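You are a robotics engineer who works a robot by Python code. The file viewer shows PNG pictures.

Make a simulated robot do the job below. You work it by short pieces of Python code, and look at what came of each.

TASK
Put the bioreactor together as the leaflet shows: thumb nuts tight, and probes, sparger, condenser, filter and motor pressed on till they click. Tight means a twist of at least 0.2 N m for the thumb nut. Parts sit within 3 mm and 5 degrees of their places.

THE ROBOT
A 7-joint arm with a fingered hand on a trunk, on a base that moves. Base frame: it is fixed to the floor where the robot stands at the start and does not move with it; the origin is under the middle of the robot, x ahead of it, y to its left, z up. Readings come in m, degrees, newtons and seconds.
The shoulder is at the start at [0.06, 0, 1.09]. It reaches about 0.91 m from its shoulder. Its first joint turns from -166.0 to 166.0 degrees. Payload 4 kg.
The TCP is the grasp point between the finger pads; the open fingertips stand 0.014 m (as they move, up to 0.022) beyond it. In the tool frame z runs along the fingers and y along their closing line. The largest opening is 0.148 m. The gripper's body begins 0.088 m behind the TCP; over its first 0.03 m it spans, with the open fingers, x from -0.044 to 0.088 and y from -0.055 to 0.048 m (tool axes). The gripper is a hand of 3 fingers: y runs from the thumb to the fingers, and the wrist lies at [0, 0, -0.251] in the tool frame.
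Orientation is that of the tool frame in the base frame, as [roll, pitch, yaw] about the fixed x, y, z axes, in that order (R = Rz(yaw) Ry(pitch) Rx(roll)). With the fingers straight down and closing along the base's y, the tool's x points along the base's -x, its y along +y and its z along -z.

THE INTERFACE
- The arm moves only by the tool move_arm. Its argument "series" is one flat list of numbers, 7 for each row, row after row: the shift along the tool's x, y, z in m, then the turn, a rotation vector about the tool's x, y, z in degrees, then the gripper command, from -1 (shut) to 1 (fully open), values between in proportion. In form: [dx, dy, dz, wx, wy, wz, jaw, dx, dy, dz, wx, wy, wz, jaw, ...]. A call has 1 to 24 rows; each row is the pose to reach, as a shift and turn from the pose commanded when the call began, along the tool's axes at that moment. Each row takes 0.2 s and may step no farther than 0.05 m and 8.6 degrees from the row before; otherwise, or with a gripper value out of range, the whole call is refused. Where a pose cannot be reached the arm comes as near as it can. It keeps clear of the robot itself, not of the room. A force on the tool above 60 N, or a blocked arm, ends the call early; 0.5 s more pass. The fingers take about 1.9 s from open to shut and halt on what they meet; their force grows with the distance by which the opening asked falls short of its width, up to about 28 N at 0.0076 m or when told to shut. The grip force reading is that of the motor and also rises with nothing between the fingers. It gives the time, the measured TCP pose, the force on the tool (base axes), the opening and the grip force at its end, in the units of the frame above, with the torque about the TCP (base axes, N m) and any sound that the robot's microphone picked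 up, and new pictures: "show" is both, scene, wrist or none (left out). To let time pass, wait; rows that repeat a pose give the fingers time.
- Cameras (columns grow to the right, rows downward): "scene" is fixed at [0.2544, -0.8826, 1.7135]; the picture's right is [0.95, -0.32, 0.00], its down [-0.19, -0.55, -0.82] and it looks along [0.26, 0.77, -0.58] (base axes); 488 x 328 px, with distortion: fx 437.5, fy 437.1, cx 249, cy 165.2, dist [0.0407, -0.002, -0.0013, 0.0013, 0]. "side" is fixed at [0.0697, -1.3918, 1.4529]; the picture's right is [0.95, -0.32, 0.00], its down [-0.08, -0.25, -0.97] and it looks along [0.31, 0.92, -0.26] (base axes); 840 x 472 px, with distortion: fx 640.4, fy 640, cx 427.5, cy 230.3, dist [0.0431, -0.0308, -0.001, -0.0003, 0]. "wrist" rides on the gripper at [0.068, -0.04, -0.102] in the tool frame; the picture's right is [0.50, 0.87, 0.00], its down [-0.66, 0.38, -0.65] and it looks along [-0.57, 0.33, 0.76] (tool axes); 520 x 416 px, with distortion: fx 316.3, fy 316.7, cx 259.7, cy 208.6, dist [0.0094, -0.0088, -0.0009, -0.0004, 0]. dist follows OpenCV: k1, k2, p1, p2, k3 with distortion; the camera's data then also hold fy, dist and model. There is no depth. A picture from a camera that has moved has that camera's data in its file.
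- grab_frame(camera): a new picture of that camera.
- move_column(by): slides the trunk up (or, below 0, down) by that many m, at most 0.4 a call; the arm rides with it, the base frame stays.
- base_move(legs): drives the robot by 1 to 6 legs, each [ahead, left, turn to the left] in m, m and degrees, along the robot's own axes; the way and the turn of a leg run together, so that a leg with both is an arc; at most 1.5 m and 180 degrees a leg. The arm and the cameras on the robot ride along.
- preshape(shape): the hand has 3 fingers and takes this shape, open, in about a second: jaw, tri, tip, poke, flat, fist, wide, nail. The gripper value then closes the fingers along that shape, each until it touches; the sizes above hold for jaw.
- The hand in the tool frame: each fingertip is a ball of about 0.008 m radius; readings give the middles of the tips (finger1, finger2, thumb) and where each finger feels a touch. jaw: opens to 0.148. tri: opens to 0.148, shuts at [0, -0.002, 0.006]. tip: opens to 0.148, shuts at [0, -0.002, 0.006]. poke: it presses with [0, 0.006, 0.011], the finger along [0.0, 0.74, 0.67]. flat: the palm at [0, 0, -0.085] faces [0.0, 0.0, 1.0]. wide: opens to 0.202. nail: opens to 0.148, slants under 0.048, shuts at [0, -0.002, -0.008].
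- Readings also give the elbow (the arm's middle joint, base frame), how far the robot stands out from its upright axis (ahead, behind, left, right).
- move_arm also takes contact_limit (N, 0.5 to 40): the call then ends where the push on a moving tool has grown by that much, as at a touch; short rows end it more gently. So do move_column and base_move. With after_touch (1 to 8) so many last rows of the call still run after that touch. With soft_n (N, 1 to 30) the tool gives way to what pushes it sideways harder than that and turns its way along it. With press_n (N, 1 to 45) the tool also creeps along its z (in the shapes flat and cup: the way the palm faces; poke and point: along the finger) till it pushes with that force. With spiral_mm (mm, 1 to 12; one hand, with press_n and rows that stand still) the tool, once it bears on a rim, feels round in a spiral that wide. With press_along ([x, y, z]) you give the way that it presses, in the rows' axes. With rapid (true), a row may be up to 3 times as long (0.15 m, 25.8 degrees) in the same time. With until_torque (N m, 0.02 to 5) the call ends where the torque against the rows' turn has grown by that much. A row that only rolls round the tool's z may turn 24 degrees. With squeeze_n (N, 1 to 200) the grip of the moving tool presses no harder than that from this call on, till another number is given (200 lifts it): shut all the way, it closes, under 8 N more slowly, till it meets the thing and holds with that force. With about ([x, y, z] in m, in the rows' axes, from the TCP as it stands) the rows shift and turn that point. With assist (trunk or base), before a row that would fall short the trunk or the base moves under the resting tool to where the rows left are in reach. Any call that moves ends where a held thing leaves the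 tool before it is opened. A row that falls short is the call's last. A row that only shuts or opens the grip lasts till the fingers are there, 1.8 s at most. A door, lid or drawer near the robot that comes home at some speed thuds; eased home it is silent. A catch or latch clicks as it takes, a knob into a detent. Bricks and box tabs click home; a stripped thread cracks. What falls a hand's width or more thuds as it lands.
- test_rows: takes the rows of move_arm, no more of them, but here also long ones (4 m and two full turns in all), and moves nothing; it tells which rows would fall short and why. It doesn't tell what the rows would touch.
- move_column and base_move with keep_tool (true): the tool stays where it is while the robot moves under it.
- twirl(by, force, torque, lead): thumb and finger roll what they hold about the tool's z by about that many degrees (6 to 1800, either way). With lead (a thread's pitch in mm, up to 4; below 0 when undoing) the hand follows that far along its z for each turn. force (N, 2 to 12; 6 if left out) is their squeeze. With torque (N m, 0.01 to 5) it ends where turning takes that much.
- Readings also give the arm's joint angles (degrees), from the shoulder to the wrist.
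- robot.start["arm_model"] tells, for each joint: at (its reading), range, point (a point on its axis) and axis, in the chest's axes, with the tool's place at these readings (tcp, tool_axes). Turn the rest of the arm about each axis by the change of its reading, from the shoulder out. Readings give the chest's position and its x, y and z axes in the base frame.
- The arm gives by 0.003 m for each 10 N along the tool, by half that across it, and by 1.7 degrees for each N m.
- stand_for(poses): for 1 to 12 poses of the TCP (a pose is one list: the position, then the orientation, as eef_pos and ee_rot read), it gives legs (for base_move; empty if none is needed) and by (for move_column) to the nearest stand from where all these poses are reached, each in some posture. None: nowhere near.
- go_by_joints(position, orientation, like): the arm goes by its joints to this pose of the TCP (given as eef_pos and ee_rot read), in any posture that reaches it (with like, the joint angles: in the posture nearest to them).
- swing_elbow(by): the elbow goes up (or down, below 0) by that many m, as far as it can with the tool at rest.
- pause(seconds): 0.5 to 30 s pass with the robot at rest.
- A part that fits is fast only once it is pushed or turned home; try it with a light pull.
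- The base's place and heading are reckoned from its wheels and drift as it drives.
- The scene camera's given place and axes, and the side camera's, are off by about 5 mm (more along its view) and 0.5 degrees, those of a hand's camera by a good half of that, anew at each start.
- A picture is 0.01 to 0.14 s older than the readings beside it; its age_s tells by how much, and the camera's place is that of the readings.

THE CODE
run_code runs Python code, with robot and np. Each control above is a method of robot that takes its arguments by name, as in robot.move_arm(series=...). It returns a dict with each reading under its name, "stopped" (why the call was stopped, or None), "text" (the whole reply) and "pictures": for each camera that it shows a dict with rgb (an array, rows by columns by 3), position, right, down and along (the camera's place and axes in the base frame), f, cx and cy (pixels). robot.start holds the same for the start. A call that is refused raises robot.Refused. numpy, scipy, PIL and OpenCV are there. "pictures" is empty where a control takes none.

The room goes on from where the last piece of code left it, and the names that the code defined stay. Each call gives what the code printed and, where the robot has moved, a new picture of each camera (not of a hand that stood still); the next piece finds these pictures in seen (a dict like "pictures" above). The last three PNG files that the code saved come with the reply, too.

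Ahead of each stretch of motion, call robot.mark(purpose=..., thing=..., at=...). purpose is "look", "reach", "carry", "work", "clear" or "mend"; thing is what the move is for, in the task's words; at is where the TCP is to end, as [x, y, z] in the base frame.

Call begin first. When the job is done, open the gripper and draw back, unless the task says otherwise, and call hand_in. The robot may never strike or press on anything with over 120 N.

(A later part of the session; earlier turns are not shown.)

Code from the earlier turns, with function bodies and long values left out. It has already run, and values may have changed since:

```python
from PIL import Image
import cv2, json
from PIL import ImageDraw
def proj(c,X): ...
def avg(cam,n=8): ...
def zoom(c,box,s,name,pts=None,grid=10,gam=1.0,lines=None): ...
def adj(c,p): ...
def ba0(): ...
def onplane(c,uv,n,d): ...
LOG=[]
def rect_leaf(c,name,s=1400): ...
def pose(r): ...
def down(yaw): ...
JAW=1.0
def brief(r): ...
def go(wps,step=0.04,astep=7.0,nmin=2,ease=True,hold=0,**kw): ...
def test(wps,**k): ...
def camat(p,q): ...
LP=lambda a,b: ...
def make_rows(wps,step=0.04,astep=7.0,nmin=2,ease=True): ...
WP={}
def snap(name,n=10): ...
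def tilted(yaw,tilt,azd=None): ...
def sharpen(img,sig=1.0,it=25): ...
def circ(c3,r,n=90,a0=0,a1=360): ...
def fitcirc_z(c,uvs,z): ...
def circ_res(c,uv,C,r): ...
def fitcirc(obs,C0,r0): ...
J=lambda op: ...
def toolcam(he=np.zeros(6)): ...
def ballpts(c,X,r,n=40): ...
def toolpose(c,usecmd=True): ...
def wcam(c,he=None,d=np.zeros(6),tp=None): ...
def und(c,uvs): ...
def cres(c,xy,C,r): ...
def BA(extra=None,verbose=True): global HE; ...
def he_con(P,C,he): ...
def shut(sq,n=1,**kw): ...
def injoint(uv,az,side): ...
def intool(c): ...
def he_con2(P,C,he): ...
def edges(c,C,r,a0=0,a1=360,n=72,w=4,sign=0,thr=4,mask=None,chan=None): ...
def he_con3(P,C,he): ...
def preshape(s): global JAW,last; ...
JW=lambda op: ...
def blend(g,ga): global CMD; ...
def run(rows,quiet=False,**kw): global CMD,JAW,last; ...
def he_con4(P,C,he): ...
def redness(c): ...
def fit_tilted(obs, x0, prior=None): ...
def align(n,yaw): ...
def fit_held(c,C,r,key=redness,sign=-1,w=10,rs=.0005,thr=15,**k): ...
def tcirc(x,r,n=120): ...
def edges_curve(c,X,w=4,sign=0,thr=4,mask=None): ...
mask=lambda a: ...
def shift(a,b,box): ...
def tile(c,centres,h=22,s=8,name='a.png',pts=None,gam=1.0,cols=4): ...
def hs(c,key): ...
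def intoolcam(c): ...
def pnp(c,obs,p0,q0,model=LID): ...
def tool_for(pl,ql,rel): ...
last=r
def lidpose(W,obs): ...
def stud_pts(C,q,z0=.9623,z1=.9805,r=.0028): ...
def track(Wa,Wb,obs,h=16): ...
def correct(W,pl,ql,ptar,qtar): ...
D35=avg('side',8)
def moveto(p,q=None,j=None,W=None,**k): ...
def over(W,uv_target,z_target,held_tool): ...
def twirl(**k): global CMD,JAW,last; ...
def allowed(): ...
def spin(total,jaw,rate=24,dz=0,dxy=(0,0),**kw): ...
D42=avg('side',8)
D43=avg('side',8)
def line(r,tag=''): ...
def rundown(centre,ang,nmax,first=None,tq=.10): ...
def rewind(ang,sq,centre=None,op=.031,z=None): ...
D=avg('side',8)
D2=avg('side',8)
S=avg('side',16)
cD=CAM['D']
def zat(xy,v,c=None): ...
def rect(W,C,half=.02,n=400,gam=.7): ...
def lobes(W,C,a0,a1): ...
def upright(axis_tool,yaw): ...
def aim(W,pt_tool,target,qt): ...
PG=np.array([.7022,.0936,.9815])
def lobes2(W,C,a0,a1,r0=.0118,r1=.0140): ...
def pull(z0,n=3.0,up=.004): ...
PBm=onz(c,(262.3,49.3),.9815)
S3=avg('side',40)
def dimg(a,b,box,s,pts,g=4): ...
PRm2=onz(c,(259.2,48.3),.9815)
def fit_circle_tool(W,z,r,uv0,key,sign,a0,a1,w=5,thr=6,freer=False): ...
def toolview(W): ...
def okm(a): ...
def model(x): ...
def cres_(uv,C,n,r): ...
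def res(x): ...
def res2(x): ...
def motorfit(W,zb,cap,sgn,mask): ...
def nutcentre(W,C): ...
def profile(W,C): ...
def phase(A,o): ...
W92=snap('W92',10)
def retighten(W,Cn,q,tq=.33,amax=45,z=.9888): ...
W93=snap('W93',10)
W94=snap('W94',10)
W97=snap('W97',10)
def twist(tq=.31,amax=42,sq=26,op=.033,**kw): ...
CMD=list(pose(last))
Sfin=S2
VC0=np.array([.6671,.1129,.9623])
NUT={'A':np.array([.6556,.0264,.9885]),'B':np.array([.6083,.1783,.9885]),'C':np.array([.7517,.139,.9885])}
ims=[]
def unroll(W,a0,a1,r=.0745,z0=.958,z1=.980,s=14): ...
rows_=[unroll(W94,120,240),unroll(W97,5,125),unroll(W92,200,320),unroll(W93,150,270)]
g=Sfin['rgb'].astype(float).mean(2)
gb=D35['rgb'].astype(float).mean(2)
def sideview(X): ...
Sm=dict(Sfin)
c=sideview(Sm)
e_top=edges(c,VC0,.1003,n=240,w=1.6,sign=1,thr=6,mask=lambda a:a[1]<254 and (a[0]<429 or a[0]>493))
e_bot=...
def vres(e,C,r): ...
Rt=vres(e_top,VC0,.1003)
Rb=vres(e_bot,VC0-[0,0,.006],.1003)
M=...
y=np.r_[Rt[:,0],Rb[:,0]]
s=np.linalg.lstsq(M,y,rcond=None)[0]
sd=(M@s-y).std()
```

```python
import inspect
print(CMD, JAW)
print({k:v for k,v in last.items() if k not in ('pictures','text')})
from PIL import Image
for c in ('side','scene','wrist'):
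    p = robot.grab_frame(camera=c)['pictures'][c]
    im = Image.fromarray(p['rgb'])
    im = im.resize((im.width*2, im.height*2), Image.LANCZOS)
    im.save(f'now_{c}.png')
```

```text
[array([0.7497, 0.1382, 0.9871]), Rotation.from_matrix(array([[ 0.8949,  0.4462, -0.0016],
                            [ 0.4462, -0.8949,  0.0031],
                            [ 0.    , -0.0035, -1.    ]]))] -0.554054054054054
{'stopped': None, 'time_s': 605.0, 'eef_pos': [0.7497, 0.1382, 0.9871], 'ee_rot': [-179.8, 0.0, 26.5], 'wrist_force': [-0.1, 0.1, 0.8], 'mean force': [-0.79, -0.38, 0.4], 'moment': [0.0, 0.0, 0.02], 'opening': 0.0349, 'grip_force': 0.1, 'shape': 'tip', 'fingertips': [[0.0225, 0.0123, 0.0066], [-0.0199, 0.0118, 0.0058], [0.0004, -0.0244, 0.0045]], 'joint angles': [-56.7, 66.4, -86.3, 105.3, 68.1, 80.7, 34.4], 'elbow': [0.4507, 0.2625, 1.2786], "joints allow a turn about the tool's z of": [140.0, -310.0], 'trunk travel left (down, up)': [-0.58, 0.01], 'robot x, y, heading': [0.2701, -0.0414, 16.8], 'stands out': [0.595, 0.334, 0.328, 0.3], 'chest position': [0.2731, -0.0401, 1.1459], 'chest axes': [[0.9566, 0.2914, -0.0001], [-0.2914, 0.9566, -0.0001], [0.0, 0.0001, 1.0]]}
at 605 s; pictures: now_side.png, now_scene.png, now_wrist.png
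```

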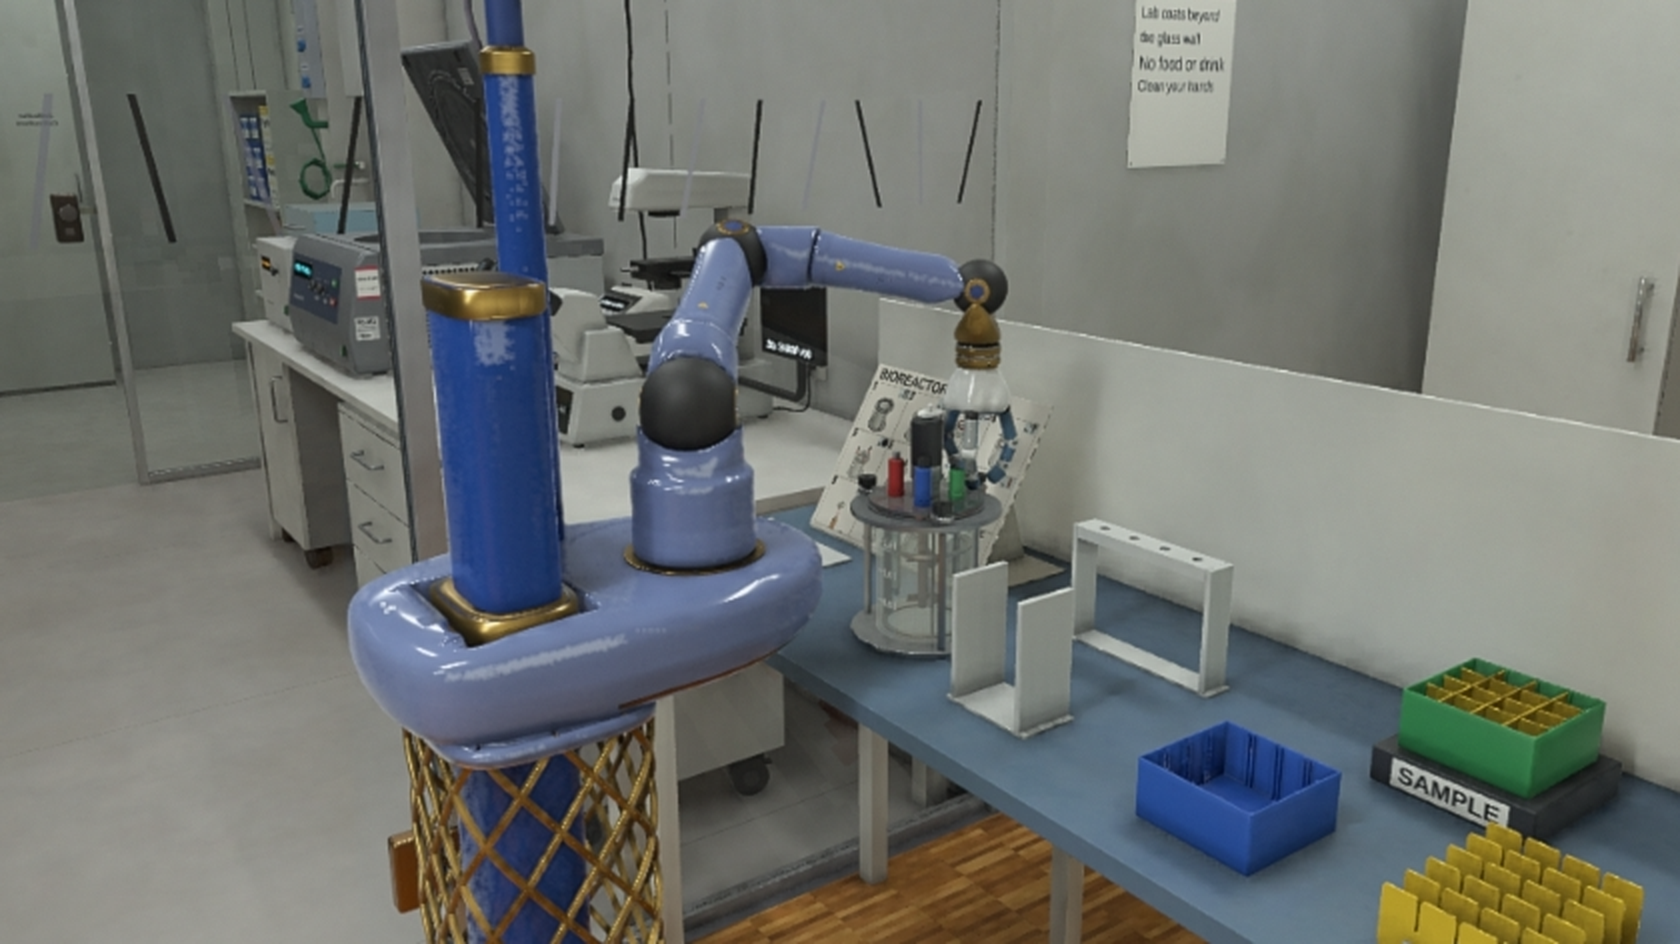

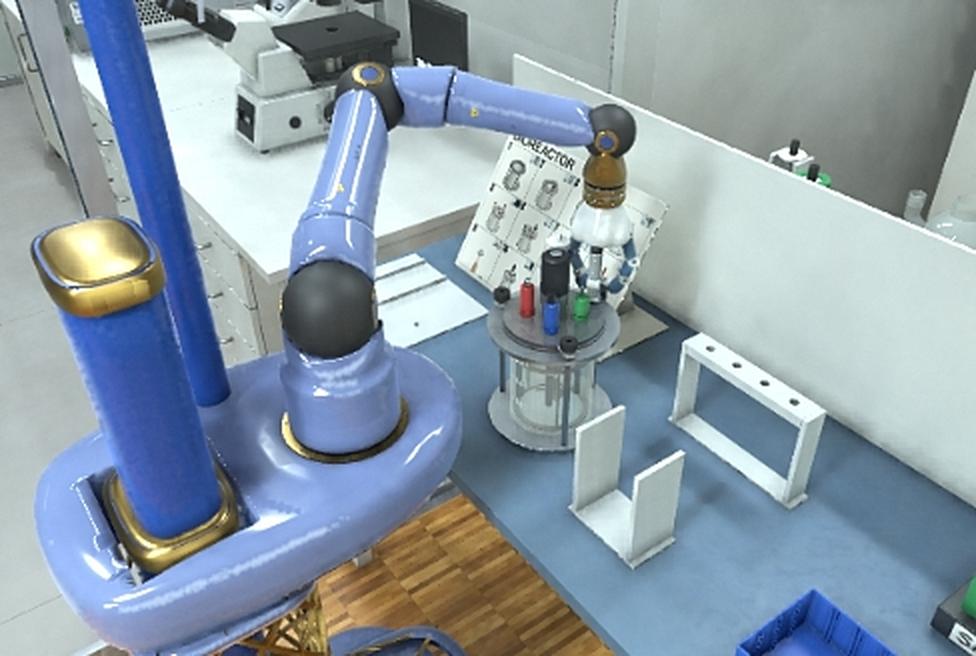

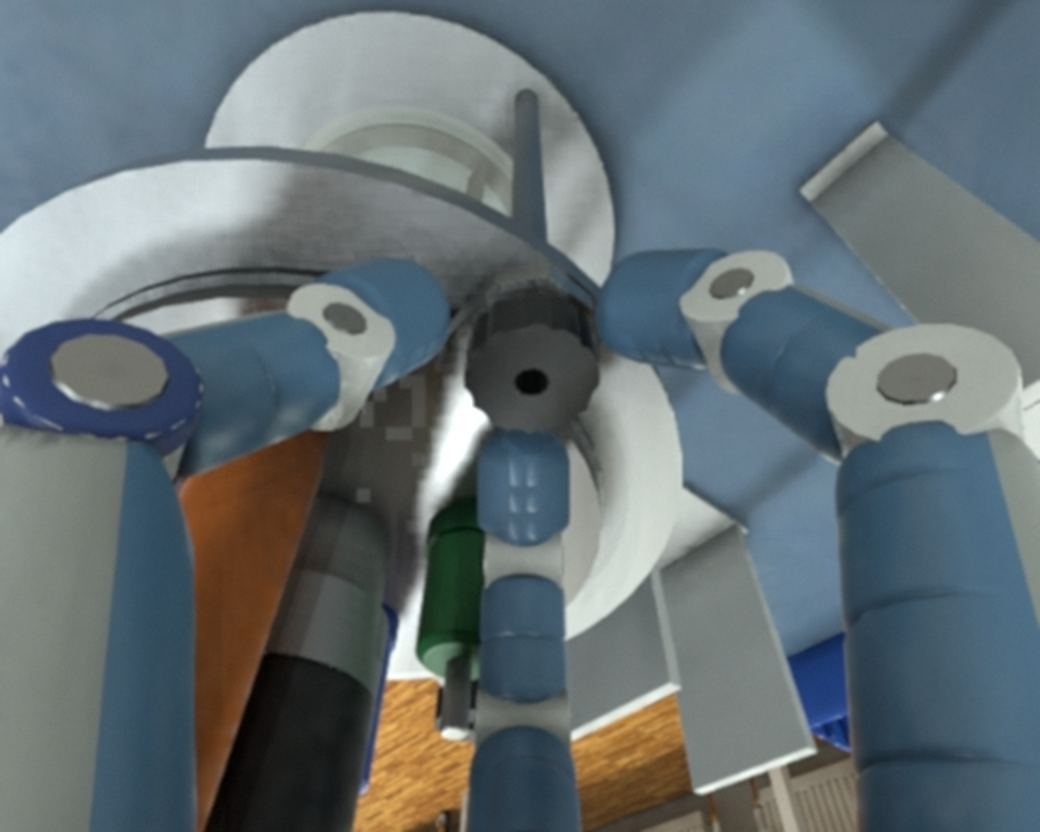

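```python
import re
print(len(LOG))
print(LOG[-2])
def parse(t):
    m=re.search(r'(\d+\.?\d*) s',t)
    return t
for i,t in enumerate(LOG):
    s=t.replace('\n',' ')
    if ('torque' in s.lower() and ('stopped' in s.lower() or 'ended' in s.lower())) or 'roll' in s.lower():
        print(i, s[:420]); print()
```

```text
201
time_s: 603.5
eef_pos: [0.7494, 0.138, 0.9872]
ee_rot: [-179.9, -0.1, 26.8]
wrist_force: [-1.6, -0.9, 0.2]
moment: [0.03, -0.06, 0.19]
opening: 0.0209
grip_force: 26.0
shape: tip
fingertips: [[0.0185, 0.0069, 0.0057], [-0.0119, 0.009, 0.0047], [0.0, -0.0158, 0.0051]]
touch: [[0.0141, 0.0053, 0.0057], [-0.0084, 0.007, 0.004], [0.0024, -0.0127, 0.0039]]
joint angles: [-56.8, 66.3, -86.3, 105.5, 68.1, 80.5, 34.1]
elbow: [0.4507, 0.2625, 1.2786]
joints allow a turn about the tool's z of: [140.0, -310.0]
trunk travel left (down, up): [-0.58, 0.01]
robot x, y, heading: [0.2701, -0.0414, 16.8]
stands out: [0.594, 0.334, 0.328, 0.3]
chest position: [0.2729, -0.0401, 1.1459]
chest axes: [[0.9566, 0.2914, 0.0001], [-0.2914, 0.9566, -0.0001], [-0.0001, 0.0001, 1.0]]
stopped in row 7: the force on the tool changed by as much as was asked; the commanded pose now lies on the row's line, as far along as the tool got
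53 time_s: 227.3 eef_pos: [0.608, 0.1791, 0.99] ee_rot: [-179.6, -0.3, -10.1] wrist_force: [0.1, -0.6, 0.2] mean force: [-0.29, -0.29, -0.34] moment: [0.03, 0.01, -0.02] opening: 0.0278 grip_force: 0.1 shape: tip fingertips: [[0.0188, 0.0111, 0.0058], [-0.0207, 0.0106, 0.006], [-0.0002, -0.0219, 0.0061]] joint angles: [-29.8, 12.2, -11.9, 128.2, 4.0, 39.3, 132.1] elbow: [0.407, 0.0493, 1.4663] trunk travel left (down, u

77 time_s: 306.1 eef_pos: [0.7534, 0.141, 0.9878] ee_rot: [-180.0, 0.2, 131.2] wrist_force: [2.6, 2.3, 0.4] moment: [-0.03, 0.0, 0.14] opening: 0.0229 grip_force: 8.1 shape: tip fingertips: [[0.0119, 0.0101, 0.0052], [-0.0146, 0.0103, 0.0053], [0.0008, -0.0197, 0.0048]] touch: [[0.0088, 0.0063, 0.0056], [-0.011, 0.0058, 0.0055], [0.0007, -0.0125, 0.0046]] joint angles: [-29.3, 30.6, -32.2, 104.6, 20.2, 50.6, -36.5] elbo

95 time_s: 367.0 eef_pos: [0.6552, 0.028, 0.9877] ee_rot: [-179.8, 0.3, 54.7] wrist_force: [-1.0, 0.5, 0.1] moment: [0.01, 0.01, 0.13] opening: 0.0209 grip_force: 20.4 shape: tip fingertips: [[0.0162, 0.0083, 0.0047], [-0.0153, 0.0083, 0.0046], [0.0007, -0.0154, 0.0053]] touch: [[0.0113, 0.0068, 0.0049], [-0.0107, 0.0056, 0.0053], [-0.0007, -0.0115, 0.0056]] joint angles: [-50.9, 23.8, -67.9, 130.4, 31.9, 45.2, 13.3] el

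96 time_s: 372.6 eef_pos: [0.653, 0.0232, 0.9875] ee_rot: [-179.9, 0.2, 8.7] wrist_force: [-1.2, -5.3, 0.2] moment: [0.05, -0.02, 0.29] opening: 0.0219 grip_force: 26.3 shape: tip fingertips: [[0.0148, 0.0106, 0.0053], [-0.0108, 0.0092, 0.0041], [0.0, -0.0177, 0.0049]] touch: [[0.0108, 0.0072, 0.0056], [-0.0088, 0.0043, 0.0039], [0.0012, -0.0135, 0.0047]] joint angles: [-56.7, 32.5, -78.0, 130.8, 42.7, 50.8, 48.7] elbow

101 time_s: 383.6 eef_pos: [0.6117, 0.175, 0.9884] ee_rot: [-179.7, -0.1, 147.6] wrist_force: [3.5, -2.5, 1.0] moment: [0.01, 0.01, 0.2] opening: 0.0188 grip_force: 26.3 shape: tip fingertips: [[0.0186, 0.0058, 0.0046], [-0.0115, 0.0101, 0.0048], [0.0003, -0.0162, 0.0061]] touch: [[0.0149, 0.0049, 0.0049], [-0.0065, 0.0083, 0.0056], [0.0018, -0.0126, 0.0054]] joint angles: [-67.8, 20.9, -56.3, 127.4, 25.3, 43.8, -46.1] e

102 time_s: 384.6 eef_pos: [0.6114, 0.1745, 0.9884] ee_rot: [-179.5, -0.1, 144.6] wrist_force: [-0.3, -1.8, 1.1] moment: [0.0, 0.05, 0.29] opening: 0.0188 grip_force: 26.0 shape: tip fingertips: [[0.0191, 0.0067, 0.0053], [-0.0125, 0.008, 0.0046], [0.0001, -0.016, 0.005]] touch: [[0.0151, 0.0058, 0.0061], [-0.0077, 0.0062, 0.0053], [0.0025, -0.011, 0.0052]] joint angles: [-67.9, 21.1, -56.5, 127.3, 25.6, 44.1, -43.6] elb

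107 time_s: 392.6 eef_pos: [0.7517, 0.1379, 0.9885] ee_rot: [-179.7, 0.0, 133.0] wrist_force: [-0.7, -0.4, 0.0] moment: [0.03, 0.04, 0.31] opening: 0.0192 grip_force: 26.1 shape: tip fingertips: [[0.017, 0.004, 0.0044], [-0.0127, 0.0123, 0.0055], [0.0, -0.0161, 0.0049]] touch: [[0.0115, 0.0053, 0.0048], [-0.0098, 0.0078, 0.0047], [-0.0002, -0.011, 0.0041]] joint angles: [-42.8, 37.7, -52.2, 104.5, 35.4, 56.0, -50.5] elbo

192 time_s: 586.7 eef_pos: [0.6066, 0.1783, 0.9871] ee_rot: [179.9, -0.1, 136.1] wrist_force: [-3.3, 0.2, 0.2] moment: [-0.02, -0.06, 0.31] opening: 0.0193 grip_force: 26.3 shape: tip fingertips: [[0.0151, 0.0055, 0.0045], [-0.0143, 0.0123, 0.0058], [-0.0001, -0.0162, 0.0045]] touch: [[0.0099, 0.0056, 0.0052], [-0.0107, 0.0092, 0.0048], [0.0001, -0.0112, 0.0052]] joint angles: [-83.7, 41.3, -81.1, 128.0, 51.0, 57.3, -57.
at 605 s; pictures: none, as the robot has not moved
```

```python
def fld(t,k):
    m=re.search(r'^'+re.escape(k)+r': (.*)$',t,re.M); return m.group(1) if m else None
for i,t in enumerate(LOG):
    if 50<=i<=110 or i>=180:
        lastl=t.strip().split('\n')[-1]
        print(i,fld(t,'time_s'),fld(t,'eef_pos'),fld(t,'ee_rot'),'F',fld(t,'wrist_force'),'M',fld(t,'moment'),'op',fld(t,'opening'),'g',fld(t,'grip_force'),fld(t,'heard') or '', lastl[:130] if not lastl.startswith('chest') else '')
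```

```text
.1, -102.9] F [-0.2, -0.5, 0.0] M [0.02, 0.01, -0.02] op 0.0217 g 5.5  
71 279.6 [0.7505, 0.1371, 0.9889] [180.0, -0.3, -13.0] F [0.0, -1.5, 1.3] M [0.02, 0.01, 0.0] op 0.0191 g 6.0  
72 285.1 [0.7521, 0.1383, 0.9891] [-179.8, 0.2, -102.9] F [-0.8, 0.7, 0.1] M [0.02, 0.01, 0.01] op 0.0208 g 4.8  
73 288.8 [0.7516, 0.1381, 0.9894] [180.0, 0.1, -13.2] F [-1.1, -2.9, 0.0] M [-0.01, 0.03, 0.02] op 0.018 g 8.2  
74 294.5 [0.752, 0.1392, 0.9871] [-179.9, 0.2, -102.9] F [1.1, 0.8, -0.5] M [0.02, 0.0, 0.01] op 0.019 g 6.2  
75 298.0 [0.7535, 0.1405, 0.9868] [-180.0, 0.1, -12.9] F [-1.9, -2.9, 0.2] M [-0.01, 0.0, 0.02] op 0.0198 g 7.8  
76 303.3 [0.7517, 0.1396, 0.9894] [-179.9, 0.0, -102.9] F [1.2, -0.7, -0.4] M [-0.02, 0.0, 0.0] op 0.0218 g 5.1  
77 306.1 [0.7534, 0.141, 0.9878] [-180.0, 0.2, 131.2] F [2.6, 2.3, 0.4] M [-0.03, 0.0, 0.14] op 0.0229 g 8.1  stopped in row 12: the torque grew by the amount asked; the commanded pose is now the measured one
78 307.3 [0.7511, 0.1396, 0.9887] [-179.9, 0.2, 131.0] F [-0.2, 1.2, 0.3] M [-0.01, 0.02, 0.0] op 0.0368 g 0.0  
79 311.4 [0.3979, 0.5393, 0.8587] [-179.9, 0.2, 149.9] F [0.2, 0.2, 0.2] M [0.01, 0.0, 0.02] op 0.0421 g 0.0  
80 312.4 [0.3949, 0.5445, 0.8033] [-180.0, 0.1, 149.9] F [-0.1, -0.1, -0.2] M [0.02, -0.02, 0.01] op 0.0395 g 0.1  
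81 313.7 [0.3948, 0.5447, 0.8035] [-180.0, 0.1, 149.9] F [-0.6, 0.9, -0.5] M [-0.01, -0.02, 0.0] op 0.0217 g 8.2  
82 318.2 [0.6551, 0.0264, 1.032] [179.6, 0.0, -120.0] F [-0.1, 0.2, -1.0] M [-0.01, -0.03, 0.02] op 0.0205 g 8.3  
83 319.1 [0.6583, 0.0257, 1.0063] [-179.8, 0.1, -119.9] F [1.1, -0.1, 0.7] M [-0.01, 0.01, -0.01] op 0.0205 g 7.9  
84 320.7 [0.6569, 0.025, 0.9915] [-179.8, 0.1, -119.9] F [0.3, -0.1, 1.2] M [-0.04, -0.02, -0.04] op 0.021 g 7.9  stopped in row 5: the force on the tool changed by as much as was asked; the commanded pose now lies on the row's line, as far alo
85 324.1 [0.6567, 0.0264, 0.9912] [-179.6, 0.0, -30.2] F [-0.5, 1.7, 2.8] M [0.02, 0.03, 0.04] op 0.0211 g 7.6  
86 329.2 [0.6558, 0.026, 0.9916] [179.8, -0.2, -120.0] F [0.6, -0.7, 0.6] M [0.03, -0.02, -0.02] op 0.0204 g 6.2  
87 332.4 [0.6561, 0.0263, 0.9897] [-180.0, 0.1, -30.1] F [0.1, 1.8, 0.3] M [0.02, 0.0, 0.06] op 0.0215 g 8.1  
88 337.3 [0.6561, 0.0257, 0.9902] [180.0, 0.0, -120.1] F [-0.1, -0.8, 0.4] M [-0.01, 0.02, 0.01] op 0.0209 g 5.0  
89 340.6 [0.6557, 0.0254, 0.9891] [-180.0, -0.1, -30.1] F [0.8, 2.1, 0.3] M [0.01, 0.01, 0.06] op 0.0203 g 5.9  
90 345.8 [0.6555, 0.0257, 0.9896] [179.8, -0.2, -120.0] F [-0.2, -0.8, 0.0] M [-0.02, 0.03, 0.03] op 0.0212 g 5.6  
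91 349.0 [0.6559, 0.0258, 0.9889] [-180.0, 0.0, -30.2] F [0.0, -0.1, 0.3] M [0.01, 0.01, 0.05] op 0.0221 g 5.5  
92 354.3 [0.6567, 0.0262, 0.9894] [179.8, -0.1, -120.1] F [-0.6, -0.2, -0.3] M [-0.02, 0.04, -0.02] op 0.0215 g 6.4  
93 357.6 [0.6567, 0.0265, 0.989] [-179.9, 0.2, -30.2] F [0.6, 0.4, 0.1] M [-0.01, 0.04, -0.01] op 0.0191 g 5.4  
94 362.9 [0.6564, 0.0253, 0.9891] [179.9, 0.0, -120.1] F [-0.4, -1.2, 0.7] M [-0.02, 0.0, -0.01] op 0.0221 g 13.9  
95 367.0 [0.6552, 0.028, 0.9877] [-179.8, 0.3, 54.7] F [-1.0, 0.5, 0.1] M [0.01, 0.01, 0.13] op 0.0209 g 20.4  stopped in row 17: the torque grew by the amount asked; the commanded pose is now the measured one
96 372.6 [0.653, 0.0232, 0.9875] [-179.9, 0.2, 8.7] F [-1.2, -5.3, 0.2] M [0.05, -0.02, 0.29] op 0.0219 g 26.3  stopped in row 14: the torque grew by the amount asked; the commanded pose is now the measured one
97 374.8 [0.6529, 0.0233, 0.9876] [-179.8, 0.1, 9.0] F [0.0, -0.8, 0.4] M [0.0, -0.01, -0.01] op 0.0378 g 0.1  
98 379.8 [0.6097, 0.1803, 1.0238] [-179.6, 0.0, 164.3] F [-0.2, 0.5, -0.3] M [-0.03, 0.02, 0.01] op 0.0391 g 0.1  
99 380.8 [0.6085, 0.1788, 0.9893] [-179.7, -0.2, 164.8] F [0.5, 0.5, 0.7] M [0.01, 0.04, 0.01] op 0.0352 g 0.0  
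100 382.3 [0.6114, 0.1776, 0.9892] [-179.7, -0.2, 164.7] F [0.3, -1.8, 0.2] M [-0.01, 0.04, -0.01] op 0.0192 g 21.3  
101 383.6 [0.6117, 0.175, 0.9884] [-179.7, -0.1, 147.6] F [3.5, -2.5, 1.0] M [0.01, 0.01, 0.2] op 0.0188 g 26.3  stopped in row 5: the torque grew by the amount asked; the commanded pose is now the measured one
102 384.6 [0.6114, 0.1745, 0.9884] [-179.5, -0.1, 144.6] F [-0.3, -1.8, 1.1] M [0.0, 0.05, 0.29] op 0.0188 g 26.0  stopped in row 3: the torque grew by the amount asked; the commanded pose is now the measured one
103 385.9 [0.6117, 0.1748, 0.9881] [-179.6, -0.2, 144.1] F [-1.4, 0.3, 0.6] M [-0.01, -0.02, 0.03] op 0.0389 g 0.1  
104 388.0 [0.7503, 0.1388, 1.0207] [-180.0, -0.3, 154.7] F [0.7, 0.1, 0.6] M [-0.02, -0.01, -0.02] op 0.0402 g 0.1  
105 389.0 [0.7526, 0.1391, 0.9892] [-180.0, -0.2, 154.6] F [0.0, 0.5, 0.1] M [-0.03, 0.02, 0.0] op 0.0334 g 0.0  
106 390.1 [0.7521, 0.1388, 0.9887] [-180.0, -0.2, 154.6] F [-1.8, -1.3, 0.4] M [-0.03, 0.03, -0.1] op 0.019 g 26.2  
107 392.6 [0.7517, 0.1379, 0.9885] [-179.7, 0.0, 133.0] F [-0.7, -0.4, 0.0] M [0.03, 0.04, 0.31] op 0.0192 g 26.1  stopped in row 7: the torque grew by the amount asked; the commanded pose is now the measured one
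108 399.9 [0.7456, 0.1245, 0.9966] [-179.5, -0.1, 131.9] F [3.4, -9.2, 20.7] M [0.3, -0.01, -0.06] op 0.0403 g 0.1  
109 403.0 [0.9153, -0.1285, 1.0315] [179.8, 0.0, 95.5] F [0.7, -0.6, 0.0] M [0.01, -0.01, 0.04] op 0.0426 g 0.1  
110 404.3 [0.9147, -0.1458, 0.9674] [179.9, -0.1, 95.1] F [1.0, 0.6, -1.2] M [0.0, 0.01, 0.01] op 0.0329 g 0.2  
180 554.5 [0.6664, 0.1134, 1.0654] [179.9, 0.1, 152.1] F [-0.9, -0.1, 0.6] M [-0.01, -0.03, -0.03] op 0.0401 g 0.0  
181 557.0 [0.6602, 0.058, 1.2432] [179.8, 0.1, 152.1] F [-0.6, 0.1, -0.1] M [0.0, 0.03, 0.02] op 0.1046 g 0.0  
182 559.2 [0.6554, 0.0244, 1.1068] [179.9, -0.2, -151.6] F [0.8, -0.2, -0.2] M [0.01, 0.01, 0.0] op 0.0352 g 0.1  
183 562.7 [0.6558, 0.0252, 1.0281] [179.9, -0.2, -151.8] F [-0.4, 0.1, 0.0] M [-0.01, -0.01, 0.01] op 0.0368 g 0.1  
184 564.6 [0.6537, 0.0272, 0.9883] [179.8, -0.2, -151.8] F [0.7, -0.1, 1.2] M [0.02, 0.03, 0.01] op 0.0368 g 0.0  
185 565.9 [0.6538, 0.027, 0.9883] [179.8, -0.2, -151.7] F [0.0, -0.3, -0.1] M [-0.01, 0.02, 0.0] op 0.0204 g 18.4  
186 571.9 [0.6513, 0.0223, 0.9892] [-179.6, -0.2, 163.3] F [-10.5, -9.7, 0.5] M [-0.13, -0.04, 0.08] op 0.0167 g 26.9  
187 573.9 [0.6517, 0.0247, 0.9884] [-179.5, -0.2, 163.3] F [-0.4, -0.2, 0.2] M [-0.07, 0.0, 0.0] op 0.0373 g 0.0  
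188 576.8 [0.6107, 0.1777, 1.1101] [179.6, 0.2, 165.1] F [-1.0, 0.3, -0.2] M [0.05, 0.04, -0.03] op 0.0358 g 0.1  
189 580.4 [0.6093, 0.1818, 1.0285] [179.5, 0.1, 165.0] F [0.0, 0.1, -0.1] M [0.02, 0.0, 0.0] op 0.0358 g 0.1  
190 582.5 [0.6085, 0.1777, 0.9883] [-180.0, 0.2, 165.1] F [0.1, -0.5, 0.5] M [0.0, -0.04, -0.02] op 0.0358 g 0.0  
191 583.6 [0.6087, 0.1778, 0.9883] [-180.0, 0.2, 165.1] F [0.7, -0.4, 0.6] M [0.02, 0.02, 0.03] op 0.0194 g 18.6  
192 586.7 [0.6066, 0.1783, 0.9871] [179.9, -0.1, 136.1] F [-3.3, 0.2, 0.2] M [-0.02, -0.06, 0.31] op 0.0193 g 26.3  stopped in row 11: the torque grew by the amount asked; the commanded pose is now the measured one
193 588.1 [0.608, 0.1787, 0.9878] [180.0, -0.1, 135.6] F [0.0, 0.6, -0.1] M [0.01, 0.01, 0.0] op 0.0358 g 0.0  
194 593.3 [0.7527, 0.1369, 1.1124] [-179.8, -0.1, 41.8] F [-0.3, 0.1, 0.5] M [-0.02, -0.03, 0.01] op 0.0358 g 0.1  
195 597.0 [0.7539, 0.1384, 1.0285] [-179.9, 0.0, 41.9] F [-1.5, 0.1, 0.6] M [-0.02, -0.02, 0.0] op 0.0358 g 0.0  
196 599.1 [0.7519, 0.1405, 0.9872] [-179.9, 0.0, 41.9] F [0.5, 0.5, 0.3] M [0.01, -0.02, -0.03] op 0.0358 g 0.0  
197 599.7 [0.7519, 0.1386, 0.9888] [-179.9, -0.1, 41.9] F [0.4, -0.3, 0.7] M [-0.01, 0.02, 0.01] op 0.0315 g 0.0  
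198 601.2 [0.7515, 0.1385, 0.9887] [-179.9, -0.1, 41.9] F [1.0, -0.1, 0.5] M [0.01, -0.01, 0.02] op 0.0205 g 18.4  
199 603.5 [0.7494, 0.138, 0.9872] [-179.9, -0.1, 26.8] F [-1.6, -0.9, 0.2] M [0.03, -0.06, 0.19] op 0.0209 g 26.0  stopped in row 7: the force on the tool changed by as much as was asked; the commanded pose now lies on the row's line, as far alo
200 605.0 [0.7497, 0.1382, 0.9871] [-179.8, 0.0, 26.5] F [-0.1, 0.1, 0.8] M [0.0, 0.0, 0.02] op 0.0349 g 0.1
at 605 s; pictures: none, as the robot has not moved
```

```python
for i,t in enumerate(LOG):
    if 44<=i<=71:
        lastl=t.strip().split('\n')[-1]
        print(i,fld(t,'time_s'),fld(t,'eef_pos'),fld(t,'ee_rot'),'F',fld(t,'wrist_force'),'M',fld(t,'moment'),'op',fld(t,'opening'),'g',fld(t,'grip_force'),fld(t,'heard') or '', lastl[:200] if not lastl.startswith('chest') else '')
print(list(WP.keys()))
```

```text
44 146.8 [0.4522, 0.3994, 0.8057] [179.8, 0.2, 145.0] F [-0.2, 0.3, -0.5] M [0.0, -0.01, 0.02] op 0.0395 g 0.0  
45 148.2 [0.4521, 0.3994, 0.8056] [179.7, 0.2, 145.0] F [-0.3, -0.2, -0.1] M [-0.02, 0.02, -0.04] op 0.0214 g 5.8  
46 149.2 [0.4514, 0.3991, 0.8365] [179.7, 0.2, 145.0] F [0.2, -0.4, -0.1] M [0.02, -0.03, -0.02] op 0.0202 g 5.0  
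47 152.0 [0.6092, 0.1779, 1.0363] [-180.0, -0.3, 150.0] F [-0.2, -0.8, -0.4] M [0.0, 0.0, 0.01] op 0.0195 g 5.5  
48 153.1 [0.607, 0.1798, 1.0047] [-180.0, -0.3, 150.0] F [0.1, 0.0, -0.7] M [0.0, -0.02, 0.01] op 0.0194 g 6.1  
49 155.2 [0.6089, 0.1798, 0.9948] [-180.0, -0.3, 150.0] F [0.4, -2.0, 0.1] M [0.0, 0.05, 0.02] op 0.0201 g 5.2  stopped in row 8: the force on the tool changed by as much as was asked; the commanded pose now lies on the row's line, as far along as the tool got
50 156.5 [0.6082, 0.1794, 0.9934] [-180.0, -0.3, 150.0] F [1.5, -1.7, 1.9] M [-0.01, 0.03, 0.02] op 0.0206 g 8.2  
51 158.6 [0.6084, 0.179, 0.9932] [-179.9, -0.3, -10.1] F [2.9, -2.4, 0.6] M [-0.01, -0.04, 0.03] op 0.0197 g 7.9  
52 159.0 [0.6087, 0.1792, 0.9929] [-180.0, -0.3, -10.1] F [1.8, -3.6, 2.6] M [-0.06, -0.04, 0.0] op 0.0197 g 7.9  
53 227.3 [0.608, 0.1791, 0.99] [-179.6, -0.3, -10.1] F [0.1, -0.6, 0.2] M [0.03, 0.01, -0.02] op 0.0278 g 0.1  strokes: 7
54 230.7 [0.6084, 0.1783, 0.9883] [-179.7, -0.2, -50.3] F [0.9, 0.3, -0.4] M [0.01, -0.03, 0.0] op 0.0295 g 0.1  
55 231.6 [0.6067, 0.1807, 0.9879] [-179.4, 0.1, -50.3] F [-0.2, 0.4, -0.4] M [0.01, -0.01, -0.01] op 0.0206 g 10.2  
56 236.4 [0.6068, 0.1777, 0.9877] [180.0, -0.5, -0.2] F [-4.5, 0.7, 0.3] M [-0.01, 0.02, 0.07] op 0.0208 g 10.2  
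57 239.9 [0.6057, 0.1793, 0.988] [-179.4, 0.3, -100.0] F [-3.0, 0.8, 0.6] M [-0.01, 0.04, 0.15] op 0.0214 g 10.7  
58 241.7 [0.6072, 0.1765, 0.9891] [-179.5, -0.2, -35.7] F [-0.8, -4.6, -0.6] M [-0.05, -0.01, -0.07] op 0.0214 g 9.3  
59 243.2 [0.6071, 0.1767, 0.9889] [-179.5, -0.2, -35.6] F [0.4, -0.1, 0.8] M [0.01, 0.01, -0.02] op 0.0347 g 0.0  
60 247.8 [0.4233, 0.4615, 0.8591] [-179.9, -0.2, 129.9] F [-0.3, -0.7, 0.5] M [0.01, 0.01, -0.02] op 0.041 g 0.2  
61 249.2 [0.4254, 0.4605, 0.8037] [-179.8, -0.1, 129.9] F [-0.1, -0.2, -0.6] M [0.0, -0.02, 0.01] op 0.0391 g 0.1  
62 250.7 [0.4253, 0.4605, 0.8035] [-179.8, -0.1, 129.9] F [-0.5, 0.5, 0.2] M [0.02, 0.0, -0.02] op 0.0201 g 7.8  
63 255.0 [0.752, 0.1408, 1.0388] [-180.0, -0.2, -88.1] F [0.6, -0.1, 0.1] M [-0.02, -0.01, 0.0] op 0.0202 g 8.1  
64 256.1 [0.7524, 0.1394, 1.004] [-179.9, 0.1, -87.7] F [0.0, -0.1, 0.3] M [0.02, -0.06, -0.01] op 0.0201 g 7.6  
65 258.4 [0.7522, 0.1386, 0.9925] [-179.8, 0.2, -87.6] F [-1.1, 0.3, -1.3] M [-0.01, -0.01, 0.03] op 0.02 g 8.0  stopped in row 9: the force on the tool changed by as much as was asked; the commanded pose now lies on the row's line, as far along as the tool got
66 259.1 [0.7524, 0.1385, 0.992] [-179.8, 0.2, -87.6] F [-2.7, 0.8, 1.7] M [0.01, 0.01, -0.02] op 0.02 g 7.5  
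67 262.4 [0.751, 0.1387, 0.9918] [-179.9, -0.1, -28.2] F [-3.2, 0.4, 2.1] M [0.0, 0.02, 0.02] op 0.0199 g 7.6  
68 267.6 [0.7535, 0.1395, 0.9902] [180.0, -0.1, -103.0] F [0.0, -0.7, -0.6] M [0.01, -0.02, 0.02] op 0.022 g 7.7  
69 270.9 [0.7534, 0.14, 0.9897] [-180.0, -0.1, -13.0] F [-1.2, 1.1, 0.1] M [-0.02, 0.01, -0.02] op 0.0212 g 5.2  
70 276.1 [0.7507, 0.1371, 0.9888] [-179.7, 0.1, -102.9] F [-0.2, -0.5, 0.0] M [0.02, 0.01, -0.02] op 0.0217 g 5.5  
71 279.6 [0.7505, 0.1371, 0.9889] [180.0, -0.3, -13.0] F [0.0, -1.5, 1.3] M [0.02, 0.01, 0.0] op 0.0191 g 6.0  
['W2', 'W3', 'W0', 'W1', 'W4', 'W5', 'W6', 'W7', 'W8', 'W9', 'W10', 'W11', 'W12', 'W13', 'W14', 'W15', 'W16', 'W17', 'W18', 'W19', 'W20', 'W21', 'W22', 'W23', 'W24', 'W25', 'W26', 'W27', 'W28', 'W29', 'W30', 'W31', 'W32', 'W33', 'W34', 'W35', 'W36', 'W37', 'W38', 'W39', 'W40', 'W41', 'W42', 'W44', 'W45', 'W46', 'W47', 'W48', 'W49', 'W50', 'W51', 'W52', 'W53', 'W54', 'W55', 'W56', 'W57', 'W58', 'W59', 'W60', 'W61', 'W62', 'W63', 'W64', 'W65', 'W66', 'W67', 'W68', 'W69', 'W70', 'W71', 'W72', 'W73', 'W74', 'W75', 'W76', 'W77', 'W78', 'W79', 'W80', 'W81', 'W82', 'W83', 'W84', 'W85', 'W86', 'W87', 'W88', 'W89', 'W90', 'W91', 'W92', 'W93', 'W94', 'W95', 'W96', 'W97', 'W98', 'W99']
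at 605 s; pictures: none, as the robot has not moved
```

```python
robot.mark(purpose='clear',thing='thumb nut',at=[0.7535,0.139,1.12])
q=down(26.5)
r=go([(np.array([0.7525,0.139,1.01]),q,J(.033)),(np.array([0.7545,0.139,1.12]),q,J(.033))],step=0.02,contact_limit=6)
if not r['stopped']:
    robot.mark(purpose='clear',thing='bioreactor',at=[0.72,0.03,1.24])
    r=go([(np.array([0.752,0.132,1.16]),q,J(.05)),(np.array([0.72,0.03,1.24]),q,1.0)],step=0.02)
print(r['stopped'],r['eef_pos'],r['opening'],r.get('heard'))
```

```text
time_s: 610.8 | eef_pos: [0.7541, 0.139, 1.1208] | ee_rot: [-179.8, 0.0, 26.5] | wrist_force: [-0.1, 0.0, -0.1] | moment: [0.01, -0.02, 0.02] | opening: 0.0347 | grip_force: 0.0 | joint angles: [-56.1, 57.1, -96.4, 93.0, 56.9, 93.8, 40.6] | joints allow a turn about the tool's z of: [140.0, -240.0]
   meas-cmd mm [-0.4  0.   0.8] deg [ 0.18  0.09 -0.  ]
time_s: 613.2 | eef_pos: [0.7188, 0.0303, 1.2399] | ee_rot: [-179.8, 0.0, 26.5] | wrist_force: [0.6, -0.1, 0.1] | moment: [0.01, 0.03, 0.01] | opening: 0.1141 | grip_force: 0.0 | joint angles: [-53.3, 40.1, -103.7, 88.7, 39.6, 99.9, 34.1] | joints allow a turn about the tool's z of: [150.0, -240.0]
   meas-cmd mm [-1.2  0.3 -0.1] deg [ 0.18  0.09 -0.  ]
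None [0.7188, 0.0303, 1.2399] 0.1141 None
at 614 s; pictures: scene, wrist, side
```

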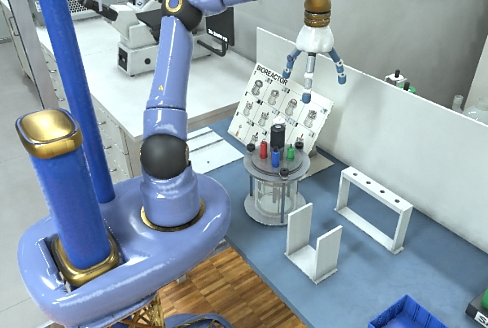

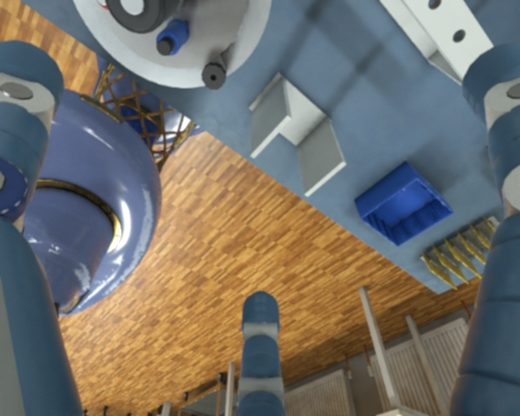

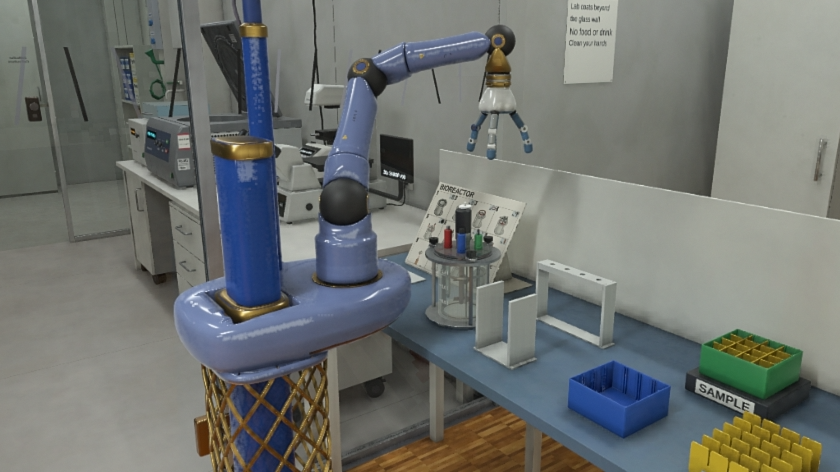

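```python
Snow=avg('side',12); Cnow=avg('scene',12)
def arr(S):
    return np.asarray(S['rgb'] if isinstance(S,dict) else S).astype(np.float32)
a=arr(Sfin); b=arr(Snow)
box=(410,185,520,335)
def crop(x,box,s): return Image.fromarray(np.clip(x,0,255).astype(np.uint8)).crop(box).resize(((box[2]-box[0])*s,(box[3]-box[1])*s),Image.LANCZOS)
d=np.abs(a-b)*4
ims=[crop(x,box,5) for x in (a,b,d)]
W=Image.new('RGB',(sum(i.width for i in ims),ims[0].height))
x=0
for i in ims: W.paste(i,(x,0)); x+=i.width
W.save('cmp_side.png')
crop(arr(Cnow),(225,55,345,235),6).save('fin_scene.png')
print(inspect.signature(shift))
for n,bx in dict(motor=(452,200,475,232),probes=(440,224,488,255),vessel=(424,290,476,330)).items():
    try: print(n,shift(Sfin,Snow,bx))
    except Exception as e:
        try: print(n,shift(a,b,bx))
        except Exception as e2: print(n,e,e2)
```

```text
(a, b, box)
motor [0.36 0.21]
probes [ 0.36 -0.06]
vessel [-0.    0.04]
at 614 s; pictures: cmp_side.png, fin_scene.png
```

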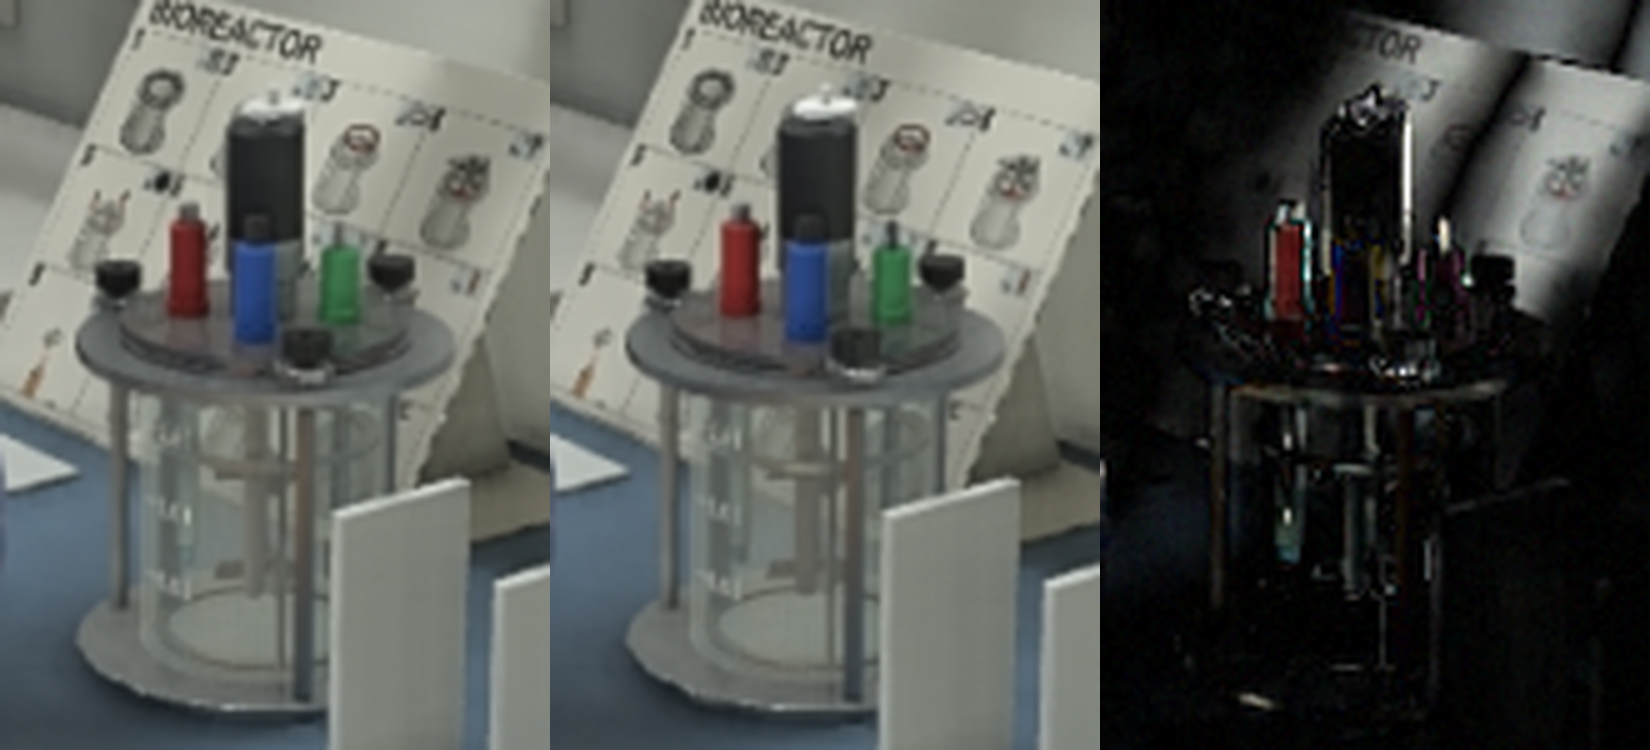

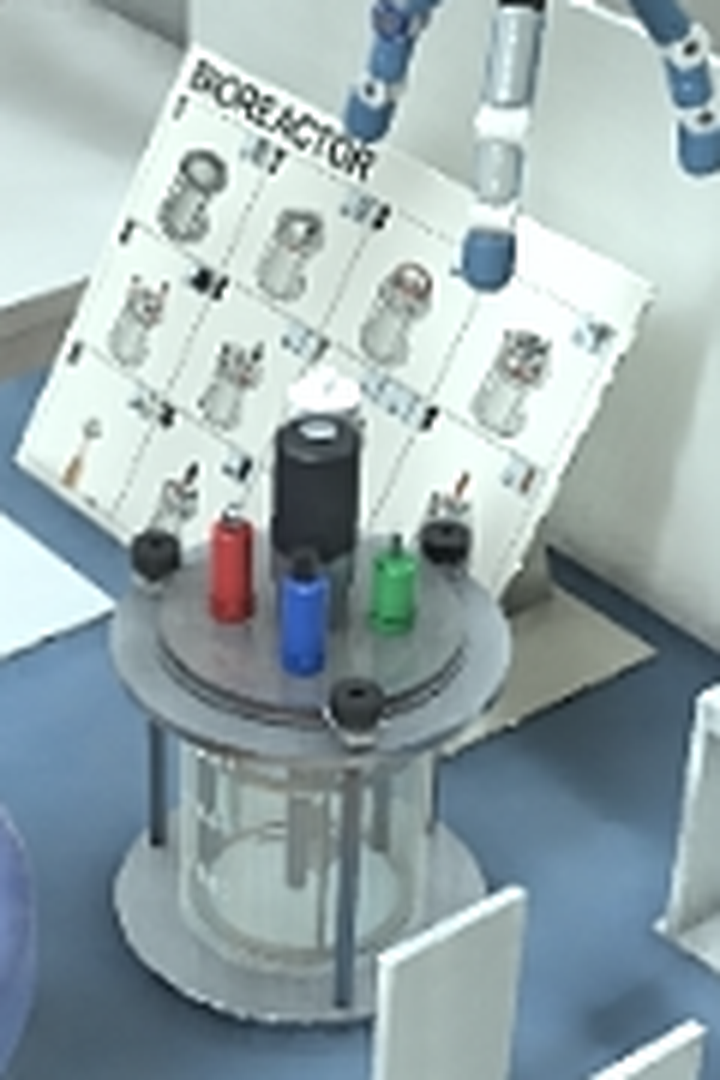

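```python
import cv2
from scipy import ndimage as ni, optimize as op_
def shift2(a,b,box,ch=None):
    x0,y0,x1,y1=box
    A=a.mean(2) if ch is None else ch(a); B=b.mean(2) if ch is None else ch(b)
    A=ni.gaussian_filter(A,.6); B=ni.gaussian_filter(B,.6)
    yy,xx=np.mgrid[y0:y1,x0:x1].astype(float)
    t=A[y0:y1,x0:x1]
    def f(p):
        v=ni.map_coordinates(B,[yy+p[1],xx+p[0]],order=3)
        return (p[2]*v+p[3]-t).ravel()
    return op_.least_squares(f,[0.1,0.1,1,0]).x[:2].round(2)
red=lambda x:x[...,0]-x[...,1]; blue=lambda x:x[...,2]-x[...,0]; green=lambda x:x[...,1]-x[...,0]
for n,bx,ch in [('red',(441,224,455,251),red),('blue',(454,230,468,256),blue),('green',(472,230,485,252),green),
                ('motor',(452,203,474,228),None),('nutB',(427,234,440,247),None),('nutC',(482,233,495,245),None),('nutA',(464,248,479,263),None),
                ('flangeL',(422,247,434,262),None),('flangeR',(492,246,504,262),None),('foot',(422,303,470,330),None),('postL',(430,266,437,306),None)]:
    print(n,shift2(a,b,bx,ch))
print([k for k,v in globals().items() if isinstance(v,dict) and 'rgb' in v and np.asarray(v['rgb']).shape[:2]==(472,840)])
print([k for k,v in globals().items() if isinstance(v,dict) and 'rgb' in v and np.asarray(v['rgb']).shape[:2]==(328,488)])
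```

```text
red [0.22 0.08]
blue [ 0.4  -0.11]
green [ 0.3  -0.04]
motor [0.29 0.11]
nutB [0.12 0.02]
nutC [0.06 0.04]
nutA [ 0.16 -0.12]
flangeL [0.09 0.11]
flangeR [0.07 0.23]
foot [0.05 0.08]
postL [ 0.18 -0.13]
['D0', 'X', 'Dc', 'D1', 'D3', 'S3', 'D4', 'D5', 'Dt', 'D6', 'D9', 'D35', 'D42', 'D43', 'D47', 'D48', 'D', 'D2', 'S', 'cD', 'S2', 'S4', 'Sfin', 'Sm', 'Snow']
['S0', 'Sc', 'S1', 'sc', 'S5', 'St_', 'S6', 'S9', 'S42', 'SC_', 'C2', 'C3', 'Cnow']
at 614 s; pictures: none, as the robot has not moved
```

Request:
hand_in()

```text
Handed in.
```

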